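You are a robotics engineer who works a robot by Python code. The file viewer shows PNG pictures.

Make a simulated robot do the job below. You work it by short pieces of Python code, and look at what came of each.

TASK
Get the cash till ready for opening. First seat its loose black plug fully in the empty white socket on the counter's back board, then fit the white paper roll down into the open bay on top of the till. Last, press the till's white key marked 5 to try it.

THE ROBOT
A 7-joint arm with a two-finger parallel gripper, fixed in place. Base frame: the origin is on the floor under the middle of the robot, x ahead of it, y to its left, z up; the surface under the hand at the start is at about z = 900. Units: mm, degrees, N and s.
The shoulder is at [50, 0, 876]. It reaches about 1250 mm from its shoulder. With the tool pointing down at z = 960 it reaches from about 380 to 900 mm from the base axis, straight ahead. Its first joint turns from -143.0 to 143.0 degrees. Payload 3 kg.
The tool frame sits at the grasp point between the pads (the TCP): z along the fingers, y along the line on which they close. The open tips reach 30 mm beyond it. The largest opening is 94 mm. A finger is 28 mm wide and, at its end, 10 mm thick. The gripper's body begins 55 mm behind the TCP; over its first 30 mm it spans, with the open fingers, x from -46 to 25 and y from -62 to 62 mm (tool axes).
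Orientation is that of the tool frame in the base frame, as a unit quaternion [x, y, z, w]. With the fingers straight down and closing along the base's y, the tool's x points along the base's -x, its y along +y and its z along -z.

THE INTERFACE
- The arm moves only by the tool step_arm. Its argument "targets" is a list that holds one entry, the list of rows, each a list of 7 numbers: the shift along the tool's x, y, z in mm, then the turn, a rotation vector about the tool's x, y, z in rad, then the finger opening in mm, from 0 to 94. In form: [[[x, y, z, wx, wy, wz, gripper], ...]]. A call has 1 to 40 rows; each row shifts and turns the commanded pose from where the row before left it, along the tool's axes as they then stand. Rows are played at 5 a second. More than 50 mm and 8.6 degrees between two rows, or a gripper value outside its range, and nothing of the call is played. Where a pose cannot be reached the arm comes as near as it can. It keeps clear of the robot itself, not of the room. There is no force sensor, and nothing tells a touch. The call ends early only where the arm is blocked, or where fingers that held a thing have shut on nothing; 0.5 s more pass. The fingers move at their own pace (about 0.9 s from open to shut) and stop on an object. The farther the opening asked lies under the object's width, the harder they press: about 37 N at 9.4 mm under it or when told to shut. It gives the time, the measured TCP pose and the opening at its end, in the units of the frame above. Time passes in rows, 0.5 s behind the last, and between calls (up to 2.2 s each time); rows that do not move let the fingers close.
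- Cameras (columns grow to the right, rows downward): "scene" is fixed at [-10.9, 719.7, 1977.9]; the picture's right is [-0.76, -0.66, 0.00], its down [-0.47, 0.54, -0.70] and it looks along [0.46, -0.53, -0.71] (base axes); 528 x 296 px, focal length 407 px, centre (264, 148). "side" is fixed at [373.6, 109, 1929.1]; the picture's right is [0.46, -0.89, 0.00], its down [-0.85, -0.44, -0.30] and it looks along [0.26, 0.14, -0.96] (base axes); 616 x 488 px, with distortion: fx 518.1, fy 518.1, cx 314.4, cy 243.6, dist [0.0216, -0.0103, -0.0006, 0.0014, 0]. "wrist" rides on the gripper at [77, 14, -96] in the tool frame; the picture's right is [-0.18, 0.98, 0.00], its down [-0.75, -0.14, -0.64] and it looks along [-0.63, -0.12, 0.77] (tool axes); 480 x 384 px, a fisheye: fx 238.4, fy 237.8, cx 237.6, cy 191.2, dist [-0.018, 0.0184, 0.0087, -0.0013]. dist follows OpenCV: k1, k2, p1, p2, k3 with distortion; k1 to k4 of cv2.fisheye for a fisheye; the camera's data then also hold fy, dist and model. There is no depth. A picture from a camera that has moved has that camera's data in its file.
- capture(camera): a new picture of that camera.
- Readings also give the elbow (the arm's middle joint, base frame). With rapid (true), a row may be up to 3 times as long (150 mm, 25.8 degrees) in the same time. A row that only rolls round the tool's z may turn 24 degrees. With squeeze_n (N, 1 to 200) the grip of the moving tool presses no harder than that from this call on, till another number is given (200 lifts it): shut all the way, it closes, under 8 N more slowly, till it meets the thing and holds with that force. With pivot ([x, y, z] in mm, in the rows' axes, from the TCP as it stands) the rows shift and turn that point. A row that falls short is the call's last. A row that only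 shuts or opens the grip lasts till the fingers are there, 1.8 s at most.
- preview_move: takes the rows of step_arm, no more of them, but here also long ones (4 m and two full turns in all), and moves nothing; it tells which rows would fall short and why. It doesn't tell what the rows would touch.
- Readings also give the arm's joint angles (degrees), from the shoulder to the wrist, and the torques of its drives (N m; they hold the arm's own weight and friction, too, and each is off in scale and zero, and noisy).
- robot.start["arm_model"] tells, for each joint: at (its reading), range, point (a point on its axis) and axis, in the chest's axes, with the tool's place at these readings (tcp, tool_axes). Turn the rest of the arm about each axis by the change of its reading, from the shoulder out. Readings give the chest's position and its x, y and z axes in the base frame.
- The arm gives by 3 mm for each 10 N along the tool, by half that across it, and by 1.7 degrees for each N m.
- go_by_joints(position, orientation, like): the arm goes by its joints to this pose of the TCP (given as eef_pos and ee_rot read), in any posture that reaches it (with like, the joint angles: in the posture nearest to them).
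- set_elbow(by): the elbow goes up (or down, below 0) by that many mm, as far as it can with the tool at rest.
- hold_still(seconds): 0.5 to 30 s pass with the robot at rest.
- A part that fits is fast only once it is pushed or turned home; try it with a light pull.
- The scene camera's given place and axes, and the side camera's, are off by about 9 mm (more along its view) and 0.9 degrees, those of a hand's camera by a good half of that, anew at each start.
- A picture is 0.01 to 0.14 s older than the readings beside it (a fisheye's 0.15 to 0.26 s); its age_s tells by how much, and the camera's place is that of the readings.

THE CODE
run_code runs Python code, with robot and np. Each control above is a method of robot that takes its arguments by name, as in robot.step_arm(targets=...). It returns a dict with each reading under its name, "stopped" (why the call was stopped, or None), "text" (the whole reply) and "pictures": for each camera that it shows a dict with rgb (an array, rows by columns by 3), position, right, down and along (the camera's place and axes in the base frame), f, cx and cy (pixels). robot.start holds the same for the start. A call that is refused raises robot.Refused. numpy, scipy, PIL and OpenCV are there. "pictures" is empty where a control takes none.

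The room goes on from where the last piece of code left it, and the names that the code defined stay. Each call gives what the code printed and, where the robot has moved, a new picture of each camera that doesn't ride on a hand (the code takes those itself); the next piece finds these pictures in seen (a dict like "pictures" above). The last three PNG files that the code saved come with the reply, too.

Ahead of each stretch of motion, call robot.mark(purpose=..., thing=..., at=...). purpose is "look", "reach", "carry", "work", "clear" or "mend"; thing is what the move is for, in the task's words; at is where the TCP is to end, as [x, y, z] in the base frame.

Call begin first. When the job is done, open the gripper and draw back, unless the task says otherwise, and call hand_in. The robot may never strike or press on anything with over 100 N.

Request:
begin()

```text
The code runs in /workdir/runs/start0.
time: 0.0
eef_pos: [549.6, -11.2, 1263.9]
ee_rot: [0.0, 1.0, 0.002, 0.0]
opening: 94.0
joint angles: [0.8, 3.6, 0.3, 17.2, -0.5, 33.4, -1.1]
joint torques: [0.23, -17.07, -0.04, -4.84, 0.03, 0.13, 0.0]
elbow: [277.0, -8.3, 1533.8]
chest position: [-0.6, 0.7, 961.4]
chest axes: [[1.0, -0.0002, -0.0001], [0.0002, 1.0, 0.0], [0.0001, 0.0, 1.0]]
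at 0 s; pictures: scene, side
```

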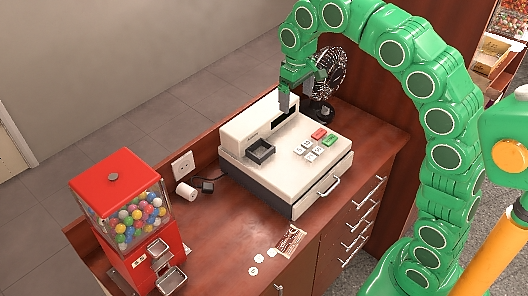

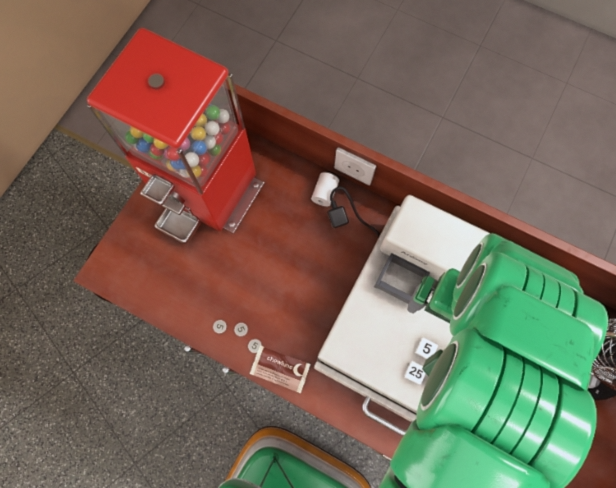

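```python
from PIL import Image
import cv2, json
print(robot.start.keys())
print(robot.start['text'])
print(robot.start['arm_model'])
for k,v in robot.start['pictures'].items():
    print(k,{a:b for a,b in v.items() if a!='rgb'})
def crop(pic,box,s,name):
    im=Image.fromarray(pic['rgb']).crop(box); im=im.resize((im.width*s,im.height*s),Image.BICUBIC); im.save(name)
P=robot.start['pictures']
crop(P['scene'],(150,80,370,230),5,'a.png')
crop(P['side'],(290,130,470,310),6,'b.png')
w=robot.capture(camera='wrist')
print(w['text'])
W0=w['pictures']['wrist']
print({a:b for a,b in W0.items() if a!='rgb'})
crop(W0,(0,0,480,384),2,'c.png')
```

```text
dict_keys(['stopped', 'text', 'time', 'eef_pos', 'ee_rot', 'opening', 'joint angles', 'joint torques', 'elbow', 'chest position', 'chest axes', 'pictures', 'arm_model'])
time: 0.0
eef_pos: [549.6, -11.2, 1263.9]
ee_rot: [0.0, 1.0, 0.002, 0.0]
opening: 94.0
joint angles: [0.8, 3.6, 0.3, 17.2, -0.5, 33.4, -1.1]
joint torques: [0.23, -17.07, -0.04, -4.84, 0.03, 0.13, 0.0]
elbow: [277.0, -8.3, 1533.8]
chest position: [-0.6, 0.7, 961.4]
chest axes: [[1.0, -0.0002, -0.0001], [0.0002, 1.0, 0.0], [0.0001, 0.0, 1.0]]
{'at': [0.81, 3.59, 0.3, 17.22, -0.47, 33.41, -1.05], 'range': [[-141.0, 141.0], [-24.0, 37.0], [-36.0, 36.0], [-17.0, 37.0], [-164.0, 164.0], [-39.0, 39.0], [-172.0, 172.0]], 'point': [[49.9, 0.0, -84.8], [65.3, -0.2, 163.1], [95.8, -1.1, 323.8], [280.0, -6.7, 572.0], [360.5, -8.1, 586.7], [548.9, -11.3, 498.8], [549.1, -11.1, 438.8]], 'axis': [[0.0001, 0.0, -1.0], [0.0425, 2.9997, 0.0001], [1.9646, -0.0279, -0.3736], [0.0647, 3.9993, 0.0419], [0.9836, -0.0178, 0.1796], [0.0529, 2.9995, 0.0073], [0.0023, 0.0024, -1.0]], 'slides': [False, False, False, False, False, False, False], 'tcp': [549.4, -10.8, 303.8], 'tool_axes': [[-1.0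, -0.0007, -0.0023], [-0.0007, 1.0, 0.0024], [0.0023, 0.0024, -1.0]]}
scene {'position': array([ -10.9,  719.7, 1977.9]), 'right': array([-0.7552, -0.6555,  0.    ]), 'down': array([-0.4654,  0.5361, -0.7043]), 'along': array([ 0.4617, -0.5318, -0.7099]), 'f': 406.6, 'cx': 264.0, 'cy': 148.0, 'age_s': 0.108}
wrist {'position': array([ 472.2,    3.5, 1359.7]), 'right': array([0.1834, 0.983 , 0.0033]), 'down': array([ 0.7513, -0.1423,  0.6445]), 'along': array([ 0.6341, -0.1158, -0.7646]), 'f': 238.4, 'cx': 237.6, 'cy': 191.2, 'fy': 237.8, 'dist': array([-0.018 ,  0.0184,  0.0087, -0.0013]), 'model': 'fisheye', 'age_s': 0.203}
side {'position': array([ 373.6,  109. , 1929.1]), 'right': array([ 0.4647, -0.8854,  0.    ]), 'down': array([-0.8458, -0.4439, -0.2958]), 'along': array([ 0.2619,  0.1375, -0.9553]), 'f': 518.1, 'cx': 314.4, 'cy': 243.6, 'fy': 518.1, 'dist': array([ 0.0216, -0.0103, -0.0006,  0.0014,  0.    ]), 'model': 'radial', 'age_s': 0.091}
taken
{'position': array([ 472.2,    3.5, 1359.7]), 'right': array([0.1834, 0.983 , 0.0033]), 'down': array([ 0.7513, -0.1423,  0.6445]), 'along': array([ 0.6341, -0.1158, -0.7646]), 'f': 238.4, 'cx': 237.6, 'cy': 191.2, 'fy': 237.8, 'dist': array([-0.018 ,  0.0184,  0.0087, -0.0013]), 'model': 'fisheye', 'age_s': 0.203}
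at 0 s; pictures: a.png, b.png, c.png
```

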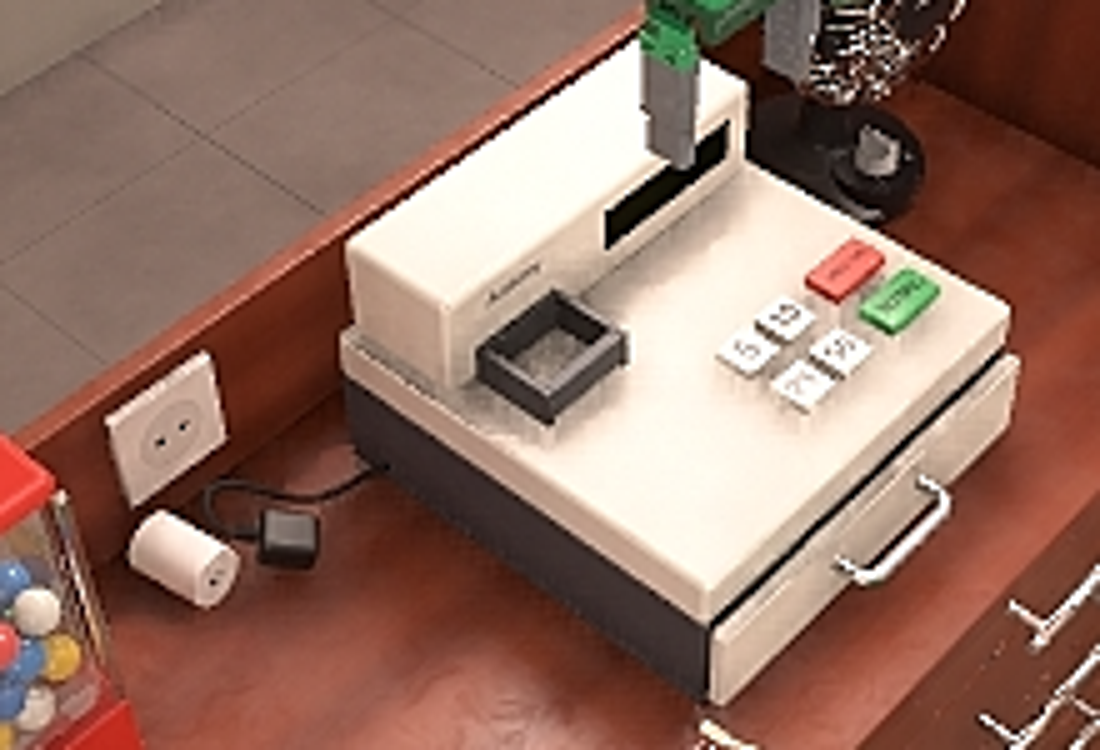

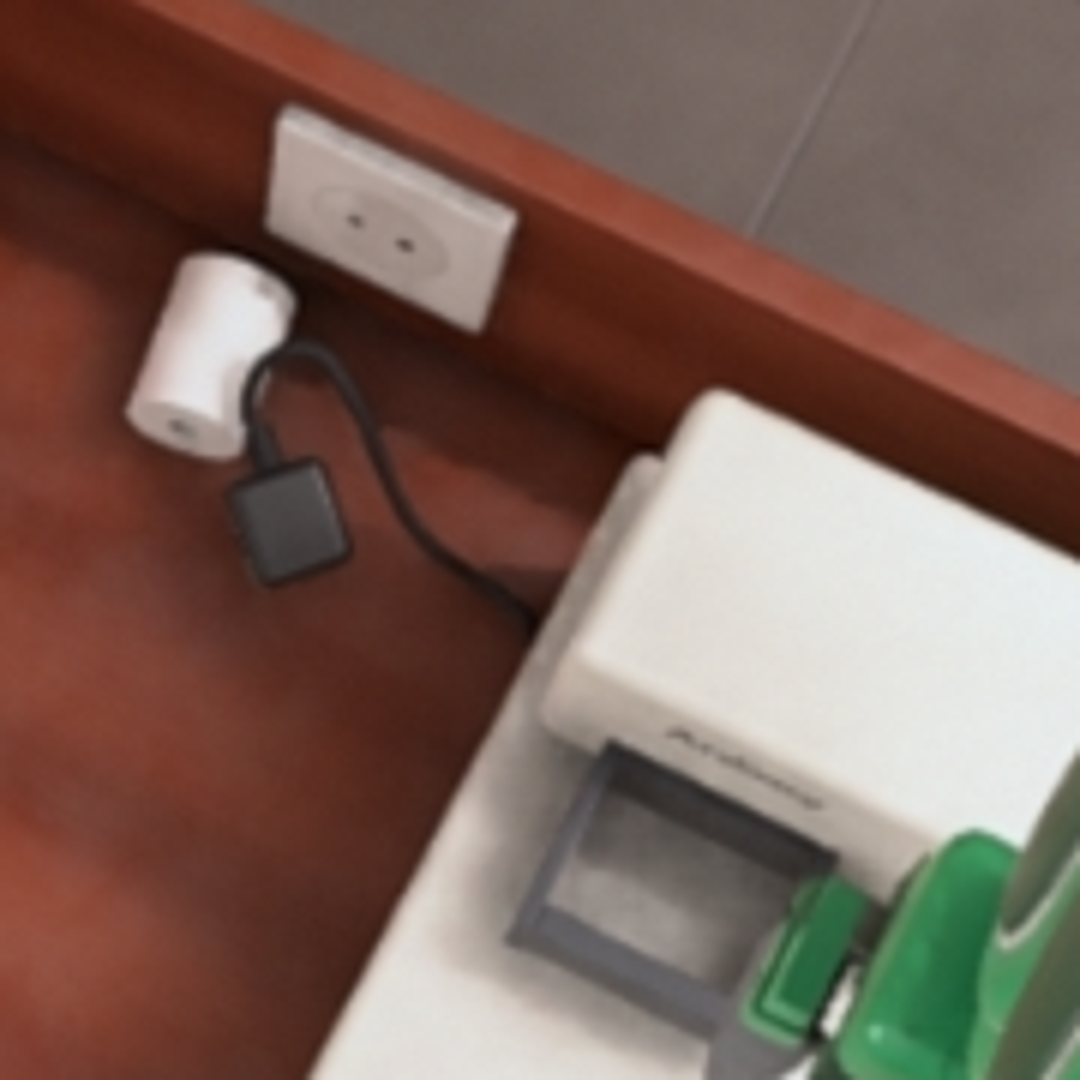

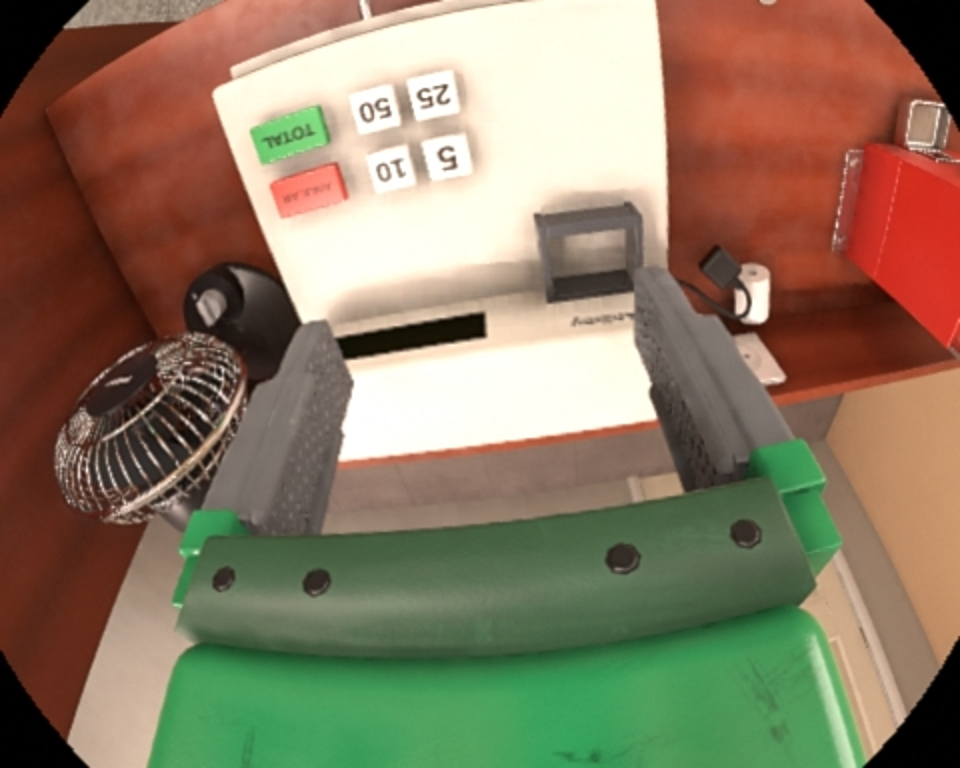

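```python
from scipy.spatial.transform import Rotation as Rot
from scipy.optimize import least_squares
np.set_printoptions(precision=2,suppress=True,linewidth=150)
def Rc(c): return np.array([c['right'],c['down'],c['along']],float)
def K(c): return np.array([[c['f'],0,c['cx']],[0,c.get('fy',c['f']),c['cy']],[0,0,1]],float)
def proj(c,X):
    X=np.atleast_2d(np.array(X,float)); Y=(X-c['position'])@Rc(c).T
    m=c.get('model')
    if m=='fisheye':
        r=np.hypot(Y[:,0],Y[:,1]); th=np.arctan2(r,Y[:,2]); k=c['dist']
        td=th*(1+k[0]*th**2+k[1]*th**4+k[2]*th**6+k[3]*th**8)
        return np.c_[c['f']*td*Y[:,0]/r+c['cx'],c['fy']*td*Y[:,1]/r+c['cy']]
    d=np.array(c.get('dist',np.zeros(5)),float)
    return cv2.projectPoints(Y,np.zeros(3),np.zeros(3),K(c),d)[0].reshape(-1,2)
def ray(c,uv):
    p=np.array(uv,float).reshape(1,1,2)
    if c.get('model')=='fisheye':
        x=(uv[0]-c['cx'])/c['f']; y=(uv[1]-c['cy'])/c['fy']; td=np.hypot(x,y); th=td;k=c['dist']
        for i in range(30): th=td/(1+k[0]*th**2+k[1]*th**4+k[2]*th**6+k[3]*th**8)
        d=np.array([np.sin(th)*x/td,np.sin(th)*y/td,np.cos(th)])
    else:
        n=cv2.undistortPoints(p,K(c),np.array(c.get('dist',np.zeros(5)),float)).ravel(); d=np.array([n[0],n[1],1])
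    d=Rc(c).T@d
    return d/np.linalg.norm(d)
def onz(c,uv,z):
    d=ray(c,uv); return c['position']+d*(z-c['position'][2])/d[2]
def onplane(c,uv,p,n):
    d=ray(c,uv); return c['position']+d*((np.array(p)-c['position'])@n)/(d@n)
def tri(obs):
    A=np.zeros((3,3));b=np.zeros(3)
    for c,uv in obs:
        d=ray(c,uv);M=np.eye(3)-np.outer(d,d);A+=M;b+=M@c['position']
    X=np.linalg.solve(A,b)
    return X,np.array([proj(c,X)[0]-uv for c,uv in obs]).round(1).tolist()
from PIL import ImageDraw
def zoom(pic,box,s,name=None,gamma=1.0,step=10,pts=None,lines=None):
    a=pic['rgb'].astype(float)/255
    a=(a**gamma*255).astype(np.uint8)
    im=Image.fromarray(a).crop(box); im=im.resize((im.width*s,im.height*s),Image.BICUBIC)
    d=ImageDraw.Draw(im)
    f=lambda p:((p[0]-box[0]+.5)*s,(p[1]-box[1]+.5)*s)
    for u in range((box[0]//step+1)*step,box[2],step):
        x=f((u,0))[0]; d.line([x,0,x,8],fill='cyan'); d.text((x+2,8),str(u),fill='cyan')
        for v in range((box[1]//step+1)*step,box[3],step):
            y=f((0,v))[1]; d.point([(x,y),(x+1,y),(x,y+1),(x-1,y),(x,y-1)],fill='cyan')
    for v in range((box[1]//step+1)*step,box[3],step):
        y=f((0,v))[1]; d.line([0,y,8,y],fill='cyan'); d.text((10,y-5),str(v),fill='cyan')
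    if pts is not None:
        for p in pts:
            x,y=f(p); d.ellipse([x-3,y-3,x+3,y+3],outline='lime')
    if lines is not None:
        for L in lines: d.line([f(p) for p in L],fill='lime')
    if name: im.save(name)
    return im
S0=P['scene'];D0=P['side']
zoom(S0,(165,145,235,210),15,'a.png',0.7)
zoom(D0,(305,140,395,235),11,'b.png',0.7)
zoom(W0,(330,110,405,200),12,'c.png',0.7)
```

```text
at 0 s; pictures: a.png, b.png, c.png
```

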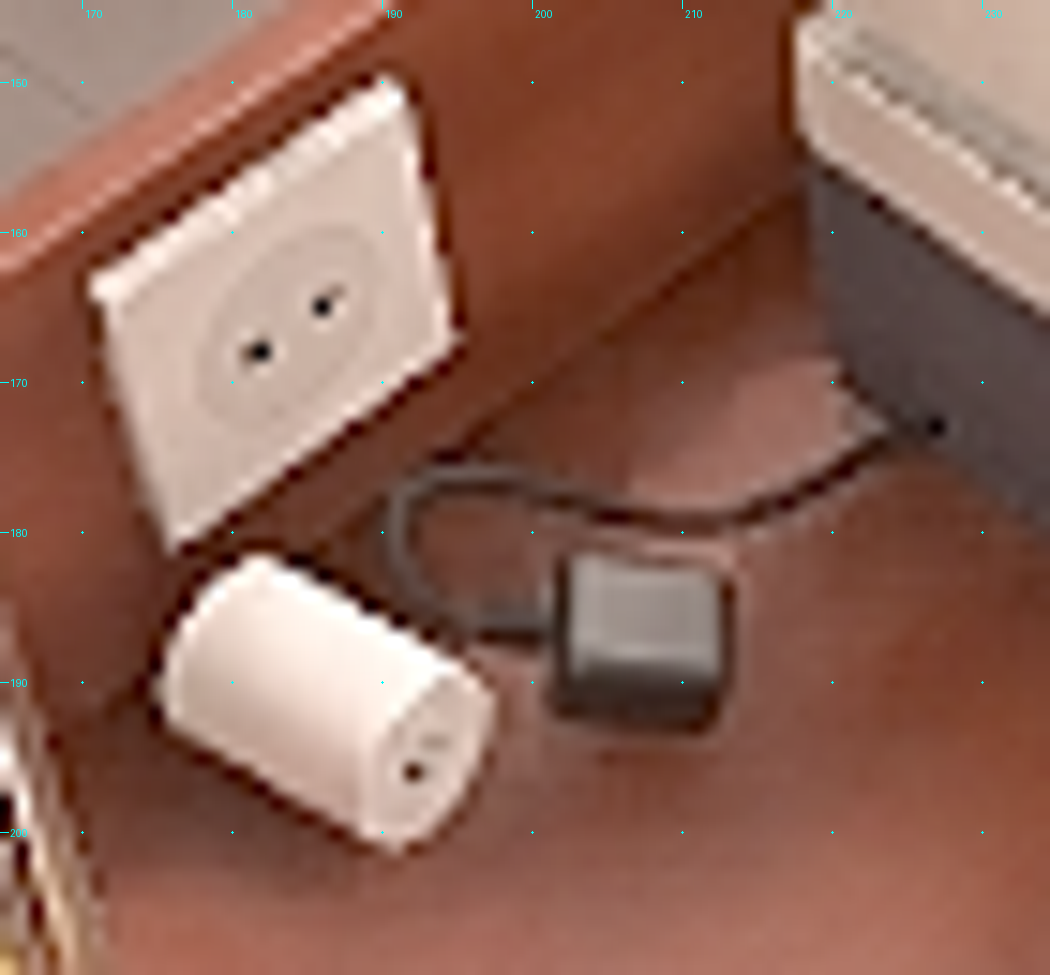

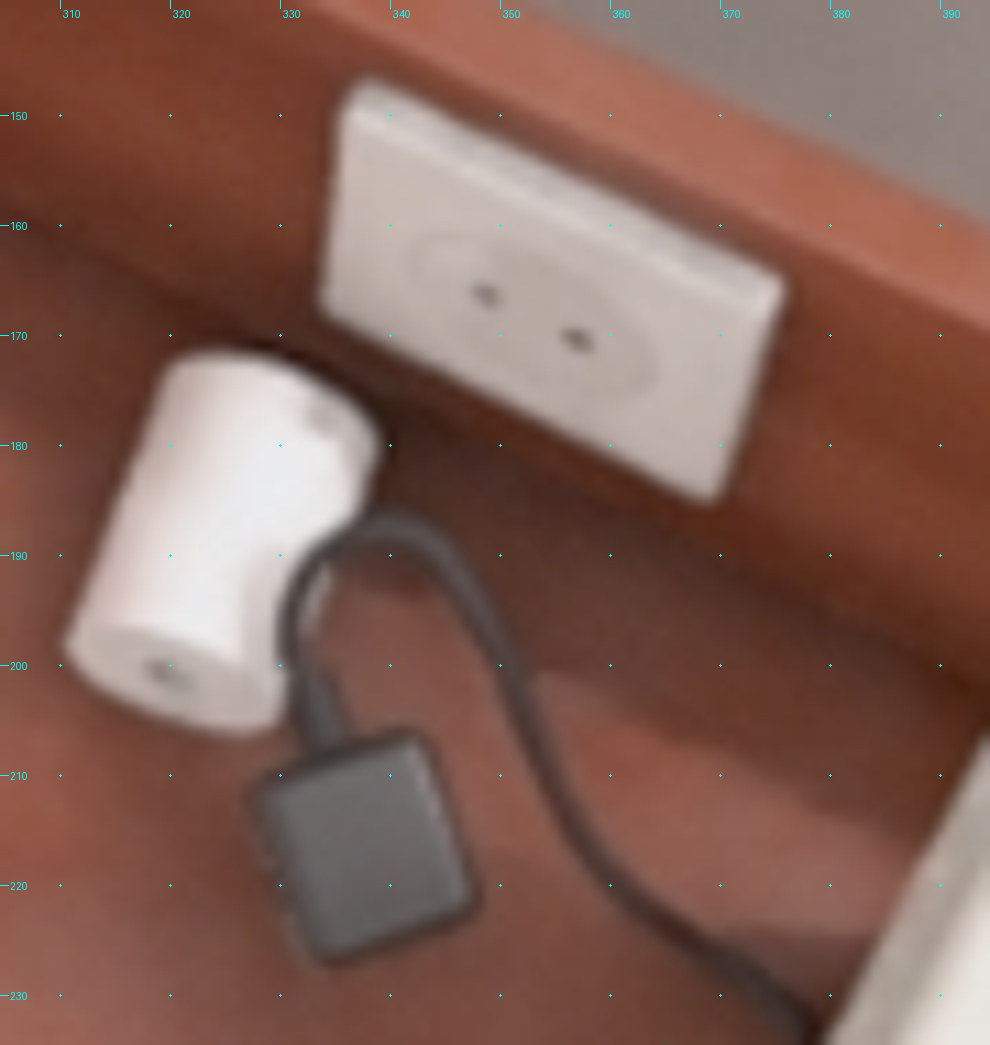

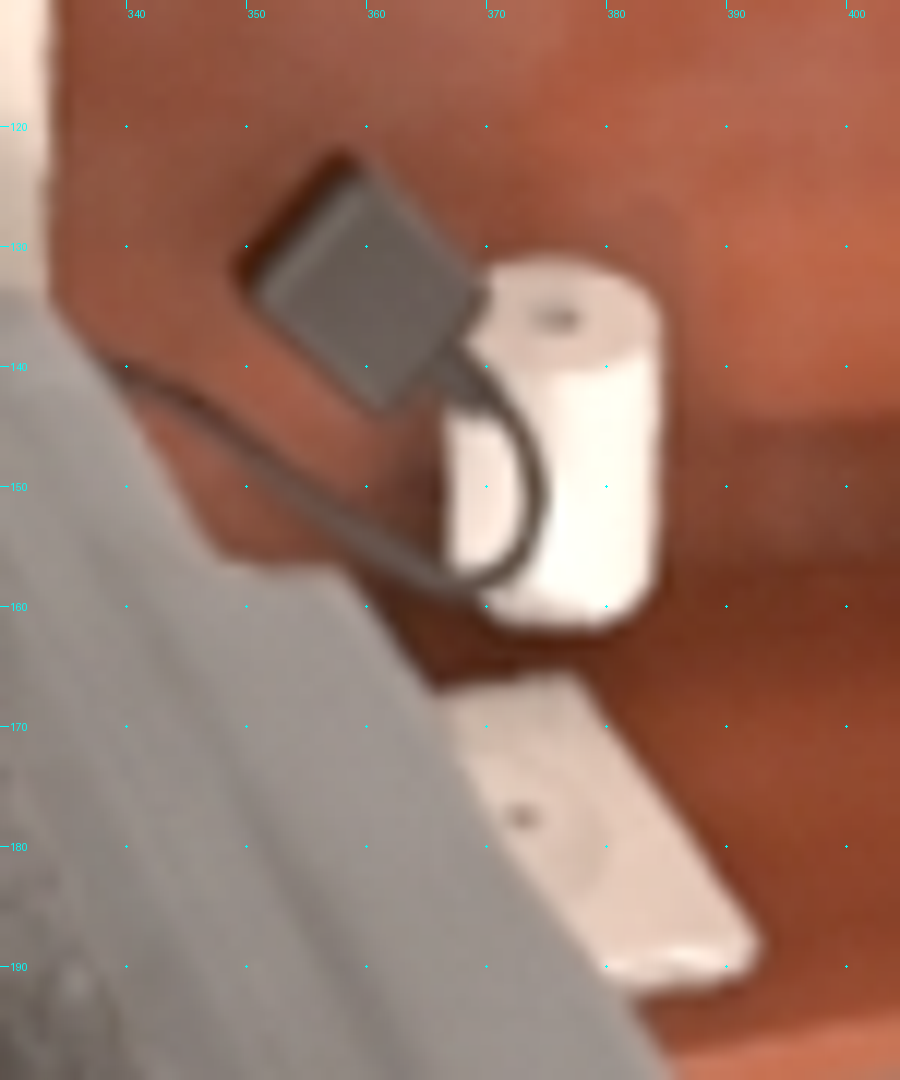

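```python
print('holeL',tri([(S0,(181.8,167.9)),(D0,(348.6,166.3)),(W0,(373,177.5))]))
print('holeL',tri([(S0,(181.8,167.9)),(D0,(348.6,166.3))]))
print('holeR',tri([(S0,(186,164.9)),(D0,(357,170.4))]))
print('plate BL',tri([(S0,(175.8,181.5)),(D0,(333.5,167.5)),(W0,(377.3,165.5))]))
print('plate BR',tri([(S0,(195.3,167.3)),(D0,(369.5,185.7))]))
print('plate TL',tri([(S0,(171.3,164.7)),(D0,(335.7,150.3)),(W0,(393,188))]))
print('plate TR',tri([(S0,(191.7,151)),(D0,(375,168.5))]))
print('roll end',tri([(S0,(192.6,195.2)),(D0,(319.8,200.9)),(W0,(376,136))]))
print('plug top',tri([(S0,(207.5,185.3)),(D0,(338,216.3)),(W0,(360.3,134.3))]))
print('cord root',tri([(S0,(201,186.5)),(D0,(334.5,207.5)),(W0,(366,139))]))
print('cord till',tri([(S0,(227,173)),(D0,(379,234))]))
zoom(S0,(235,115,355,205),9,'a.png')
zoom(D0,(365,240,455,395),7,'b.png')
zoom(W0,(160,20,340,170),6,'c.png')
```

```text
holeL (array([ 780.63,  239.76, 1006.69]), [[-5.7, -1.8], [3.6, 10.5], [2.4, -0.4]])
holeL (array([ 770.86,  244.41, 1022.17]), [[-5.5, -2.8], [-0.3, 10.3]])
holeR (array([ 771.15,  226.63, 1021.22]), [[-5.5, -2.7], [-0.3, 10.2]])
plate BL (array([782.57, 271.79, 966.  ]), [[-5.7, -1.8], [3.6, 10.3], [2.3, -0.3]])
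plate BR (array([769.29, 195.16, 984.69]), [[-5.5, -2.6], [-0.3, 10.2]])
plate TL (array([ 783.44,  270.94, 1044.69]), [[-5.3, -1.6], [3.8, 9.8], [2.4, -0.4]])
plate TR (array([ 772.73,  194.16, 1058.81]), [[-5.4, -2.7], [-0.3, 10.5]])
roll end (array([713.03, 266.08, 947.85]), [[-6.2, -2.0], [3.8, 9.8], [2.2, -1.6]])
plug top (array([694.07, 215.96, 966.68]), [[-6.2, -1.9], [4.0, 10.1], [2.5, -1.9]])
cord root (array([708.02, 231.5 , 964.29]), [[-6.1, -2.0], [3.6, 9.9], [2.2, -1.7]])
cord till (array([691.02, 134.18, 963.44]), [[-6.9, -2.8], [-0.3, 12.7]])
at 0 s; pictures: a.png, b.png, c.png
```

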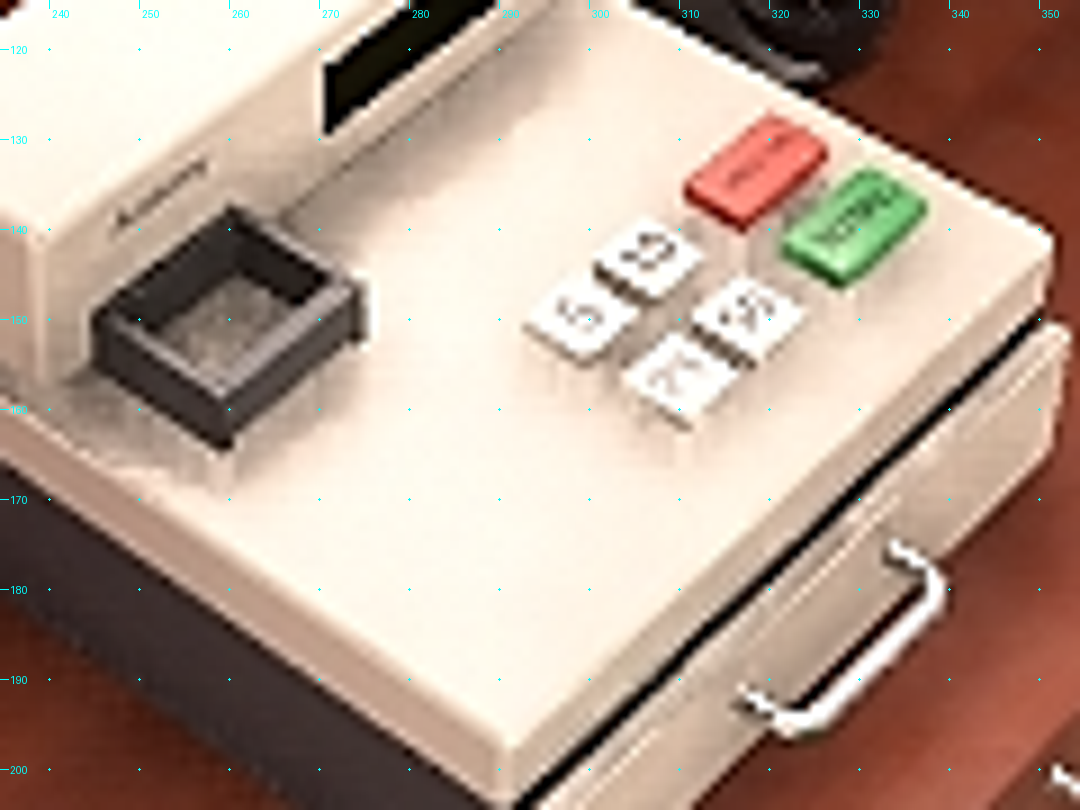

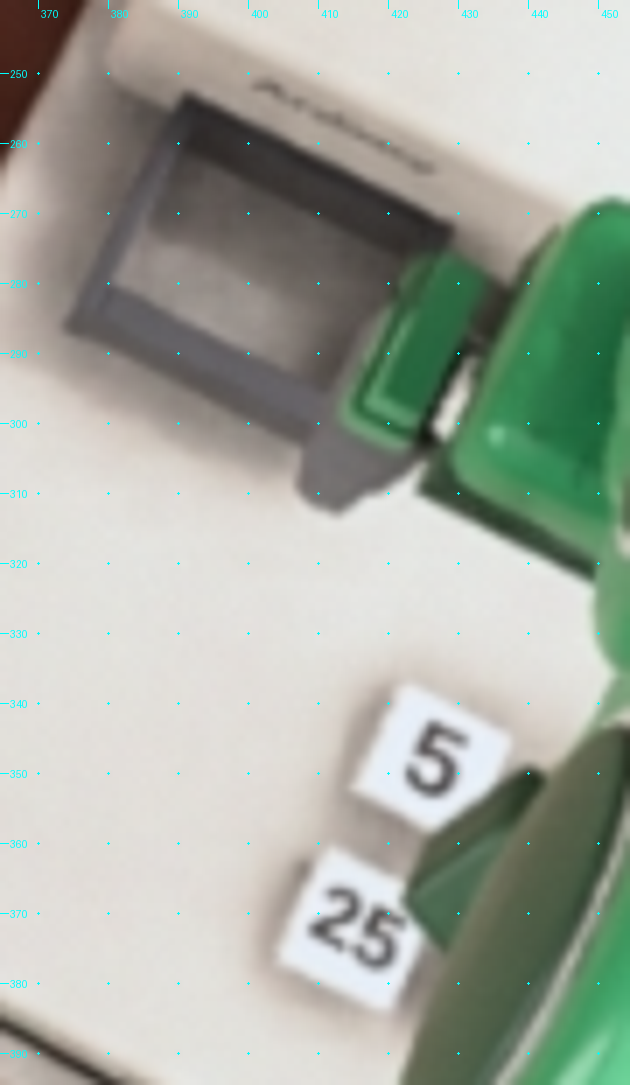

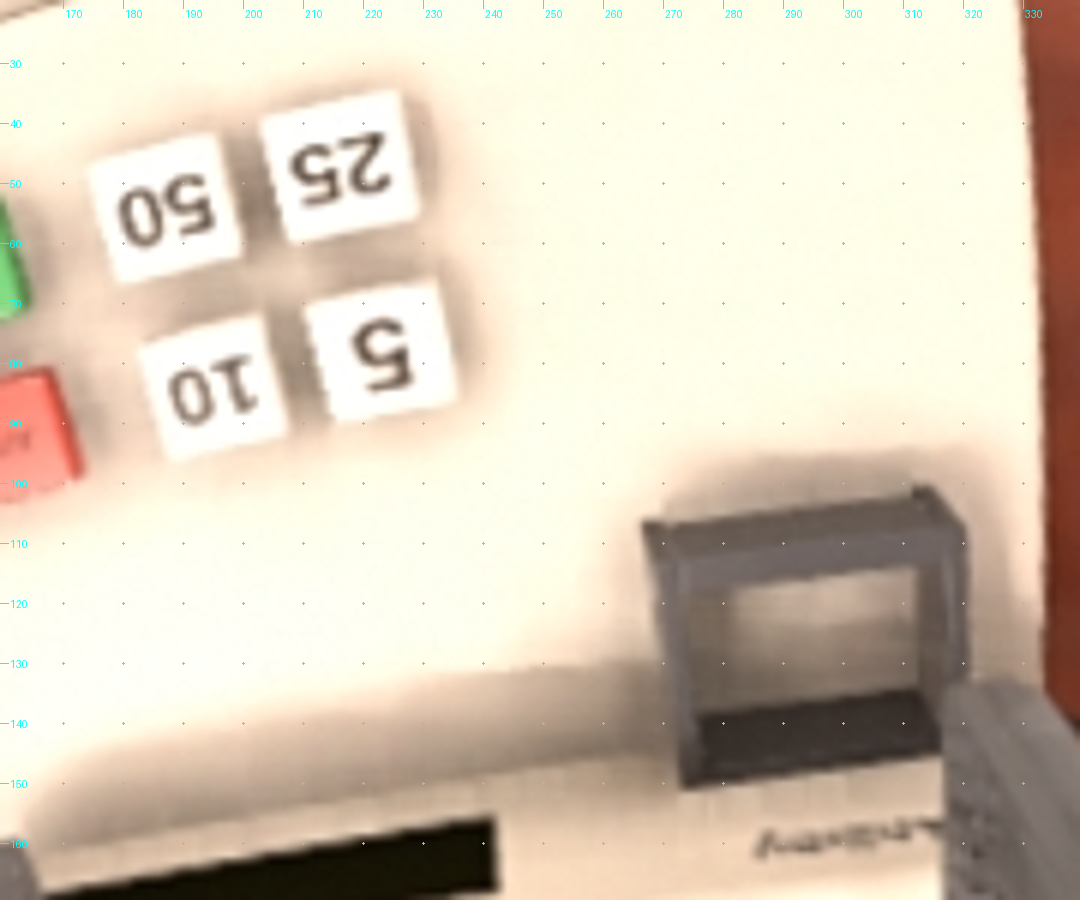

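```python
def pose(r): return np.array(r['eef_pos'],float),Rot.from_quat(r['ee_rot']).as_matrix()
p0,R0=pose(robot.start)
tp=np.array([[0,0,0],[0,47,30],[0,-47,30],[77,14,-96],[-46,62,-55],[25,62,-55],[25,-62,-55]],float)
zoom(S0,(265,10,355,125),9,'a.png',0.8,pts=proj(S0,p0+tp@R0.T))
zoom(D0,(395,225,535,405),6,'b.png',0.8,pts=proj(D0,p0+tp@R0.T))
tp2=np.array([[x,y,z] for x in(-14,14) for y in (-57,-47,47,57) for z in (30,)]+[[14,y,z] for y in(-47,47) for z in (0,-30)],float)
zoom(W0,(80,110,420,290),3,'c.png',0.8,step=20,pts=proj(W0,p0+tp2@R0.T))
```

```text
at 0 s; pictures: a.png, b.png, c.png
```

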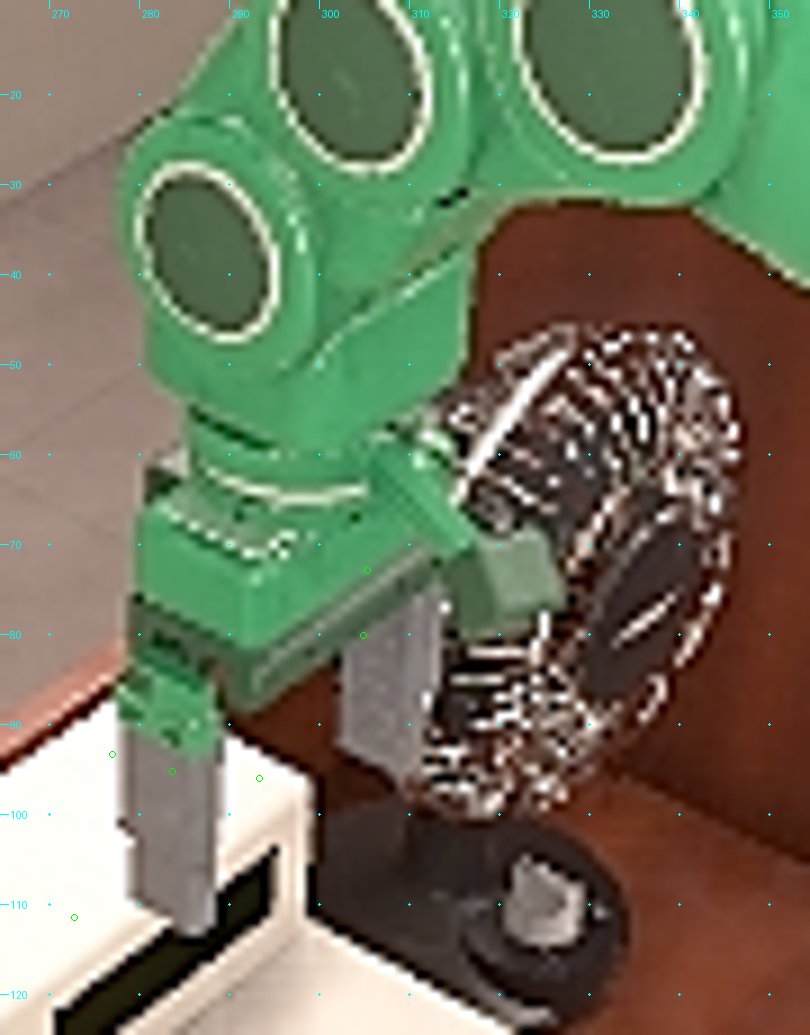

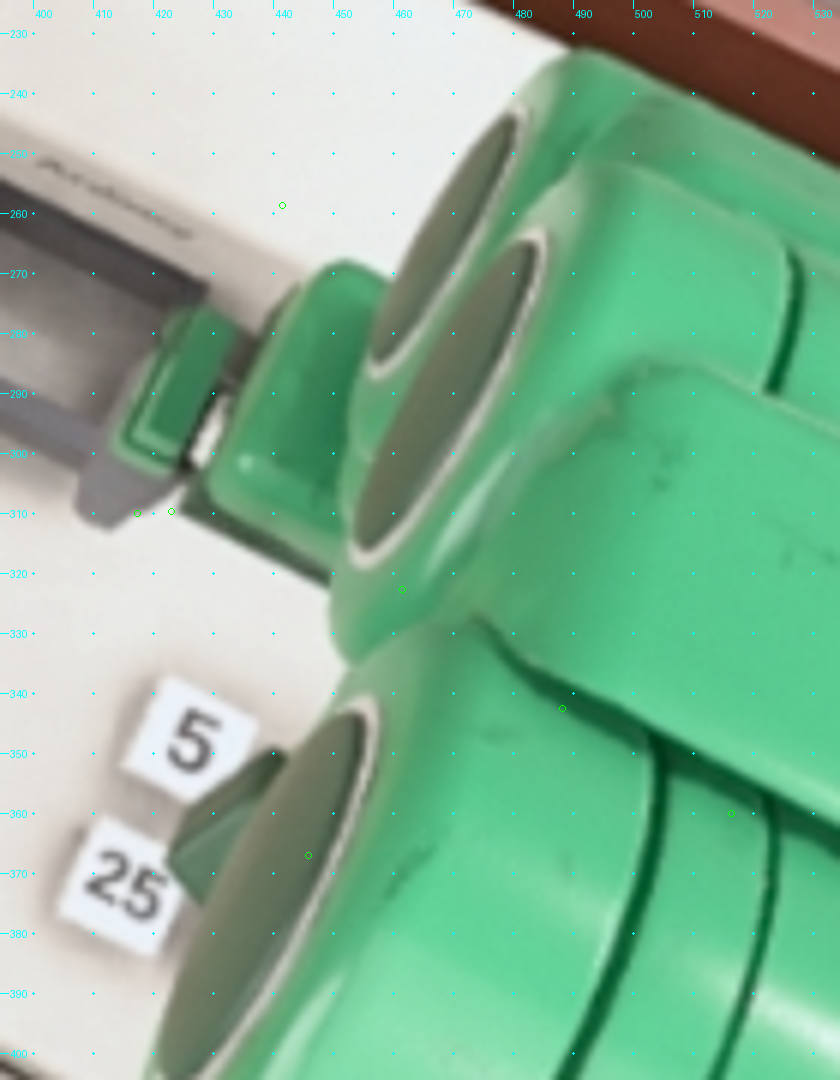

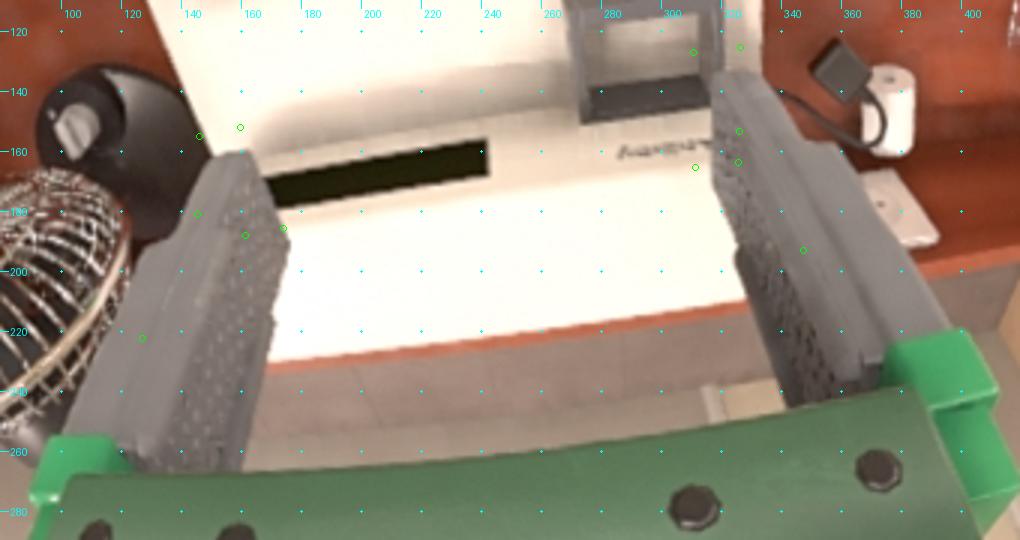

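```python
views={'S0':dict(pic=S0,cam='scene',p=p0,R=R0),'D0':dict(pic=D0,cam='side',p=p0,R=R0),'W0':dict(pic=W0,cam='wrist',p=p0,R=R0)}
obs={}
def add(name,**kw): obs.setdefault(name,{}).update(kw)
add('holeL',S0=(181.8,167.9),D0=(348.6,166.3),W0=(373,177.5))
add('holeR',S0=(186,164.9),D0=(357,170.4))
add('plBL',S0=(175.8,181.5),D0=(333.5,167.5),W0=(377.3,165.5))
add('plBR',S0=(195.3,167.3),D0=(369.5,185.7))
add('plTL',S0=(171.3,164.7),D0=(335.7,150.3),W0=(393,188))
add('plTR',S0=(191.7,151),D0=(375,168.5))
add('rollend',S0=(192.6,195.2),D0=(319.8,200.9),W0=(376,136))
add('plugtop',S0=(207.5,185.3),D0=(338,216.3),W0=(360.3,134.3))
add('k5',S0=(299,149.7),D0=(426.3,347.7),W0=(223,78.3))
add('k25',S0=(310,156.3),D0=(415.8,372),W0=(216,47))
add('k10',S0=(306.7,142.7),W0=(195,84))
add('k50',S0=(317.7,149),W0=(187,54))
add('dispT',S0=(270.5,121.5),W0=(242.5,168))
add('dispB',S0=(270.5,129.7),W0=(242,155.5))
add('bayFR',S0=(260,137.2),D0=(429.3,272),W0=(272.8,151.3))
add('bayFL',S0=(244.5,149.5),D0=(391,252.5))
add('bayNLb',S0=(259.3,164.7),D0=(373.5,286.3),W0=(315,100.3))
add('bayNRb',S0=(275.3,152),W0=(266.3,106.3))
# tool-frame points with priors
tprior={'tLin':((12.5,-47,30),(2,.7,1.5)),'tLif':((-12.5,-47,30),(2,.7,1.5)),'tRin':((12.5,47,30),(2,.7,1.5)),'tRif':((-12.5,47,30),(2,.7,1.5)),'tRon':((12.5,56.5,30),(2,1,1.5)),'tRof':((-12.5,56.5,30),(2,1,1.5))}
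add('tLin',W0=(163,160),S0=(309,97));add('tLif',W0=(176,191),S0=(302.5,92))
add('tRin',W0=(317,134),S0=(288,112),D0=(413,313));add('tRif',W0=(317,170))
add('tRon',W0=(331,133),S0=(285,113.5),D0=(407,309.5));add('tRof',S0=(279,109.5))
def corr(pic,d):
    c=dict(pic);M=Rc(pic);U,_,Vt=np.linalg.svd(M);M=U@Vt
    c['position']=pic['position']+M.T@d[:3]
    M2=Rot.from_rotvec(np.radians(d[3:])).as_matrix().T@M
    c['right'],c['down'],c['along']=M2
    return c
extra=[]
def BA(verbose=True):
    global cal,X,C,COV
    names=[n for n in obs if len(obs[n])>1 or n in tprior]
    wv=[v for v in views if views[v]['cam']=='wrist']
    x0=[np.zeros(18+6*len(wv))]
    for n in names:
        x0.append(np.array(tprior[n][0],float) if n in tprior else tri([(views[v]['pic'],uv) for v,uv in obs[n].items()])[0])
    x0=np.concatenate(x0);o=18+6*len(wv)
    def unp(x):
        cal=dict(scene=x[:6],side=x[6:12],wrist=x[12:18])
        C0={v:corr(V['pic'],cal[V['cam']]) for v,V in views.items()}
        C=dict(C0)
        for i,v in enumerate(wv): C[v]=corr(C0[v],x[18+6*i:24+6*i])
        return cal,C0,C,{n:x[o+3*i:o+3*i+3] for i,n in enumerate(names)}
    def res(x):
        cal,C0,C,X=unp(x)
        r=[cal['scene']/[7,7,12,.7,.7,.7],cal['side']/[7,7,12,.7,.7,.7],cal['wrist']/[4,4,6,.45,.45,.45],x[18:o]/np.tile([.4,.4,.4,.08,.08,.08],len(wv))]
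        for n in names:
            if n in tprior: r.append((X[n]-tprior[n][0])/tprior[n][1])
            for v,uv in obs[n].items():
                if n in tprior: r.append((proj(C0[v],views[v]['p']+views[v]['R']@X[n])[0]-uv)/1.0)
                else: r.append((proj(C[v],X[n])[0]-uv)/.5)
        for f in extra: r.append(np.atleast_1d(f(X)))
        return np.concatenate(r)
    s=least_squares(res,x0,loss='soft_l1',f_scale=2)
    cal,C0,C,X=unp(s.x);COV=np.linalg.inv(s.jac.T@s.jac);sd=np.sqrt(np.diag(COV))
    if verbose:
        print('cost',s.cost,cal,sd[12:18])
        for i,n in enumerate(names):
            print(n,X[n].round(1),sd[o+3*i:o+3*i+3].round(1),{v:float(np.linalg.norm(proj(C0[v] if n in tprior else C[v],views[v]['p']+views[v]['R']@X[n] if n in tprior else X[n])[0]-uv).round(1)) for v,uv in obs[n].items()})
BA()
for uv in [(76,282),(240,88),(600,262),(150,190)]: print(uv,onz(C['D0'],uv,900))
```

```text
cost 9.914625789620484 {'scene': array([-2.52, -2.34,  9.53, -0.33, -1.49, -0.41]), 'side': array([ 0.33, -1.72, -4.57, -0.68,  0.49, -0.24]), 'wrist': array([-2.6 , -4.47,  2.07, -0.2 , -0.11,  0.28])} [1.15 1.15 1.43 0.32 0.36 0.34]
holeL [805.6 248.2 976. ] [4.7 2.9 5.7] {'S0': 0.1, 'D0': 0.2, 'W0': 0.1}
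holeR [806.3 229.5 974.8] [4.9 2.9 6.3] {'S0': 0.0, 'D0': 0.0}
plBL [806.8 281.1 934.5] [5.  3.3 6.3] {'S0': 0.1, 'D0': 0.2, 'W0': 0.3}
plBR [805.5 196.1 935.3] [5.  2.8 6.9] {'S0': 0.1, 'D0': 0.1}
plTL [ 806.   280.1 1018.5] [4.6 3.1 5.2] {'S0': 0.4, 'D0': 0.4, 'W0': 0.3}
plTR [ 808.9  195.6 1013.2] [4.7 2.6 5.9] {'S0': 0.1, 'D0': 0.0}
rollend [733.  274.4 918.1] [4.3 3.1 6.2] {'S0': 0.1, 'D0': 0.1, 'W0': 0.0}
plugtop [714.4 222.7 935.6] [3.9 2.7 5.9] {'S0': 0.2, 'D0': 0.2, 'W0': 0.2}
k5 [ 540.5  -30.8 1028.2] [2.  1.6 4.8] {'S0': 0.3, 'D0': 0.2, 'W0': 0.1}
k25 [ 494.8  -30.7 1029.4] [1.7 1.6 4.6] {'S0': 0.1, 'D0': 0.3, 'W0': 0.2}
k10 [ 539.   -69.7 1032.1] [2.1 2.2 5.3] {'S0': 0.1, 'W0': 0.0}
k50 [ 494.5  -69.2 1033.1] [1.8 2.1 4.9] {'S0': 0.3, 'W0': 0.1}
dispT [ 657.3  -26.3 1082.6] [3.3 1.6 4.6] {'S0': 0.4, 'W0': 0.2}
dispB [ 659.   -26.7 1046.2] [3.4 1.8 5. ] {'S0': 0.0, 'W0': 0.0}
bayFR [ 660.8   21.  1044.4] [2.8 1.5 4.3] {'S0': 0.4, 'D0': 0.4, 'W0': 0.3}
bayFL [ 660.7   96.2 1044.7] [2.9 1.7 4.8] {'S0': 0.0, 'D0': 0.0}
bayNLb [ 596.7   96.6 1019.7] [2.3 1.6 4.2] {'S0': 0.0, 'D0': 0.1, 'W0': 0.1}
bayNRb [ 595.9   21.7 1020.4] [2.5 1.5 4.7] {'S0': 0.2, 'W0': 0.1}
tLin [ 12.6 -47.1  30.1] [1.2 0.6 1.3] {'W0': 0.3, 'S0': 1.1}
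tLif [-12.6 -47.2  29.4] [1.3 0.6 1.3] {'W0': 0.3, 'S0': 0.4}
tRin [13.  47.2 30. ] [1.1 0.6 1.3] {'W0': 0.3, 'S0': 0.4, 'D0': 0.1}
tRif [-13.   47.1  29.6] [1.3 0.6 1.3] {'W0': 0.2}
tRon [12.3 56.4 30.4] [1.2 0.7 1.3] {'W0': 0.1, 'S0': 0.9, 'D0': 0.1}
tRof [-12.5  56.5  30.1] [1.8 1.  1.4] {'S0': 0.1}
(76, 282) [352.13 631.78 900.  ]
(240, 88) [897.38 565.29 900.  ]
(600, 262) [ 889.88 -293.69  900.  ]
(150, 190) [590.93 609.63 900.  ]
at 0 s; pictures: none, as the robot has not moved
```

```python
def T(**kw): 
    x,e=tri([(C[v],uv) for v,uv in kw.items()]); return x.round(1),e
print('c1',T(S0=(202,181.3),D0=(342.5,205.7),W0=(361,144.3)))
print('c2',T(S0=(213,182),D0=(348.5,222),W0=(350,134.3)))
print('c3',T(S0=(213,189.5),D0=(335,227),W0=(359.5,124)))
print('c4',T(S0=(202,188.7),D0=(328.5,210.3),W0=(370.3,134)))
print('root',T(S0=(201,186.5),D0=(334.5,207.5),W0=(366,139)))
print('till',T(S0=(227,173),D0=(379,234)))
# cord: for side points find best z by matching the wrist polyline
wl=np.array([(366,139),(370,142.5),(373,146),(374.5,151),(373,155.5),(368,158.3),(362,156),(355,150.5),(347,144),(339,140.5)],float)
wl=np.concatenate([np.linspace(a,b,20) for a,b in zip(wl[:-1],wl[1:])])
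for uv in [(333,204),(331,197),(334,189.5),(340,187.3),(346,192),(352,205),(358,218),(370,227)]:
    zs=np.arange(890,990);pp=np.array([onz(C['D0'],uv,z) for z in zs]);q=proj(C['W0'],pp)
    d=np.linalg.norm(q[:,None]-wl[None],axis=2).min(1)
    for i in range(1,len(d)-1):
        if d[i]<d[i-1] and d[i]<d[i+1] and d[i]<1.5: print(uv,pp[i],proj(C['S0'],pp[i]))
n=np.array([1.,0,0])
for uv in [(165,163),(191,145),(165,157),(200,171),(216,159)]: print(uv,onplane(C['S0'],uv,[816,0,0],n))
for uv in [(333,140),(395,170),(353,140),(305,161),(395,202)]: print(uv,onplane(C['D0'],uv,[816,0,0],n))
def stretch(pic,box,s,name):
    a=pic['rgb'][box[1]:box[3],box[0]:box[2]].astype(float)
    lo,hi=np.percentile(a,1),np.percentile(a,85)
    b=dict(rgb=(np.clip((pic['rgb']-lo)/(hi-lo)*200,0,255)).astype(np.uint8))
    zoom(b,box,s,name)
stretch(S0,(192,172,228,202),25,'a.png');stretch(D0,(315,198,360,243),20,'b.png');stretch(W0,(338,110,378,150),22,'c.png')
```

```text
c1 (array([737.9, 224.8, 939.6]), [[0.1, 0.2], [0.1, 0.1], [0.1, 0.3]])
c2 (array([714.2, 198.9, 932.1]), [[-0.0, 0.1], [-0.0, 0.3], [0.0, 0.3]])
c3 (array([691.8, 219.6, 931.4]), [[0.0, -0.1], [-0.6, 0.1], [-0.3, 0.2]])
c4 (array([714.9, 245.6, 939.5]), [[0.0, 0.1], [-0.1, 0.4], [0.0, 0.5]])
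root (array([728.6, 238.7, 933.9]), [[0.0, -0.0], [-0.1, 0.0], [-0.1, 0.1]])
till (array([723.7, 131.5, 914.5]), [[-1.0, -0.3], [0.1, 1.7]])
(333, 204) [733.07 244.32 937.  ] [[198.7  186.17]]
(333, 204) [731.99 243.91 940.  ] [[198.9  185.69]]
(333, 204) [731.27 243.64 942.  ] [[199.03 185.36]]
(331, 197) [742.97 254.27 942.  ] [[194.2 185.4]]
(331, 197) [742.23 253.98 944.  ] [[194.33 185.08]]
(334, 189.5) [757.47 255.21 950.  ] [[190.73 181.72]]
(340, 187.3) [767.94 246.71 949.  ] [[190.67 178.8 ]]
(346, 192) [787.46 238.39 891.  ] [[191.22 185.43]]
(346, 192) [786.27 238.01 894.  ] [[191.4  184.99]]
(346, 192) [785.08 237.64 897.  ] [[191.59 184.55]]
(346, 192) [783.89 237.27 900.  ] [[191.78 184.11]]
(346, 192) [782.7 236.9 903. ] [[191.97 183.67]]
(346, 192) [781.51 236.52 906.  ] [[192.16 183.22]]
(346, 192) [780.32 236.15 909.  ] [[192.35 182.77]]
(346, 192) [779.14 235.78 912.  ] [[192.54 182.32]]
(346, 192) [777.95 235.41 915.  ] [[192.73 181.87]]
(346, 192) [776.76 235.03 918.  ] [[192.92 181.42]]
(346, 192) [775.57 234.66 921.  ] [[193.11 180.97]]
(346, 192) [774.77 234.41 923.  ] [[193.24 180.66]]
(346, 192) [773.59 234.04 926.  ] [[193.44 180.2 ]]
(346, 192) [772.4  233.67 929.  ] [[193.63 179.75]]
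(346, 192) [771.21 233.29 932.  ] [[193.83 179.29]]
(346, 192) [770.41 233.05 934.  ] [[193.96 178.98]]
(346, 192) [766.45 231.8  944.  ] [[194.61 177.43]]
(346, 192) [765.66 231.56 946.  ] [[194.75 177.11]]
(346, 192) [764.86 231.31 948.  ] [[194.88 176.8 ]]
(346, 192) [764.07 231.06 950.  ] [[195.01 176.49]]
(346, 192) [763.28 230.81 952.  ] [[195.15 176.17]]
(352, 205) [765.6  213.17 894.  ] [[200.88 183.9 ]]
(352, 205) [764.47 212.87 897.  ] [[201.06 183.46]]
(352, 205) [762.96 212.47 901.  ] [[201.29 182.88]]
(352, 205) [761.83 212.17 904.  ] [[201.47 182.43]]
(352, 205) [760.33 211.76 908.  ] [[201.71 181.84]]
(352, 205) [759.2  211.46 911.  ] [[201.89 181.39]]
(352, 205) [757.69 211.06 915.  ] [[202.13 180.79]]
(352, 205) [756.56 210.76 918.  ] [[202.31 180.34]]
(352, 205) [755.43 210.46 921.  ] [[202.49 179.89]]
(352, 205) [754.3  210.16 924.  ] [[202.68 179.44]]
(352, 205) [752.8  209.76 928.  ] [[202.92 178.83]]
(352, 205) [751.67 209.46 931.  ] [[203.11 178.37]]
(352, 205) [750.54 209.16 934.  ] [[203.29 177.91]]
(352, 205) [749.41 208.86 937.  ] [[203.48 177.45]]
(352, 205) [748.28 208.55 940.  ] [[203.66 176.99]]
(352, 205) [747.15 208.25 943.  ] [[203.85 176.52]]
(352, 205) [746.02 207.95 946.  ] [[204.04 176.06]]
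(352, 205) [744.89 207.65 949.  ] [[204.22 175.59]]
(352, 205) [743.01 207.15 954.  ] [[204.54 174.81]]
(352, 205) [741.12 206.65 959.  ] [[204.86 174.02]]
(352, 205) [739.24 206.15 964.  ] [[205.18 173.22]]
(352, 205) [737.36 205.65 969.  ] [[205.5  172.42]]
(352, 205) [736.61 205.44 971.  ] [[205.63 172.1 ]]
(352, 205) [734.72 204.94 976.  ] [[205.95 171.3 ]]
(352, 205) [731.33 204.04 985.  ] [[206.54 169.83]]
(358, 218) [742.73 188.16 901.  ] [[210.57 181.81]]
(358, 218) [741.66 187.93 904.  ] [[210.74 181.37]]
(358, 218) [740.59 187.7  907.  ] [[210.91 180.93]]
(358, 218) [739.52 187.47 910.  ] [[211.08 180.48]]
(358, 218) [738.45 187.24 913.  ] [[211.25 180.04]]
(358, 218) [737.37 187.   916.  ] [[211.42 179.59]]
(358, 218) [736.3  186.77 919.  ] [[211.59 179.14]]
(358, 218) [733.45 186.16 927.  ] [[212.05 177.93]]
(358, 218) [732.38 185.93 930.  ] [[212.22 177.48]]
(358, 218) [731.31 185.7  933.  ] [[212.39 177.02]]
(358, 218) [730.24 185.47 936.  ] [[212.57 176.56]]
(358, 218) [729.52 185.32 938.  ] [[212.68 176.26]]
(358, 218) [728.45 185.09 941.  ] [[212.86 175.8 ]]
(358, 218) [727.38 184.85 944.  ] [[213.04 175.33]]
(358, 218) [726.67 184.7  946.  ] [[213.15 175.02]]
(358, 218) [725.6  184.47 949.  ] [[213.33 174.56]]
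(358, 218) [724.88 184.32 951.  ] [[213.45 174.25]]
(358, 218) [723.81 184.09 954.  ] [[213.63 173.78]]
(358, 218) [722.74 183.86 957.  ] [[213.81 173.31]]
(358, 218) [721.67 183.63 960.  ] [[213.99 172.83]]
(358, 218) [720.6 183.4 963. ] [[214.17 172.36]]
(358, 218) [719.53 183.17 966.  ] [[214.35 171.88]]
(358, 218) [718.46 182.94 969.  ] [[214.53 171.4 ]]
(358, 218) [717.74 182.78 971.  ] [[214.65 171.09]]
(358, 218) [716.67 182.55 974.  ] [[214.83 170.6 ]]
(358, 218) [715.6  182.32 977.  ] [[215.02 170.12]]
(358, 218) [713.82 181.94 982.  ] [[215.33 169.31]]
(358, 218) [712.75 181.71 985.  ] [[215.51 168.83]]
(165, 163) [ 816.    295.82 1031.51]
(191, 145) [ 816.    188.96 1031.36]
(165, 157) [ 816.    290.37 1054.73]
(200, 171) [816.   173.57 889.04]
(216, 159) [816.    96.13 889.22]
(333, 140) [ 816.    291.68 1031.87]
(395, 170) [ 816.    159.14 1030.12]
(353, 140) [ 816.    251.75 1067.38]
(305, 161) [816.   354.29 877.94]
(395, 202) [816.   134.8  891.55]
at 0 s; pictures: a.png, b.png, c.png
```

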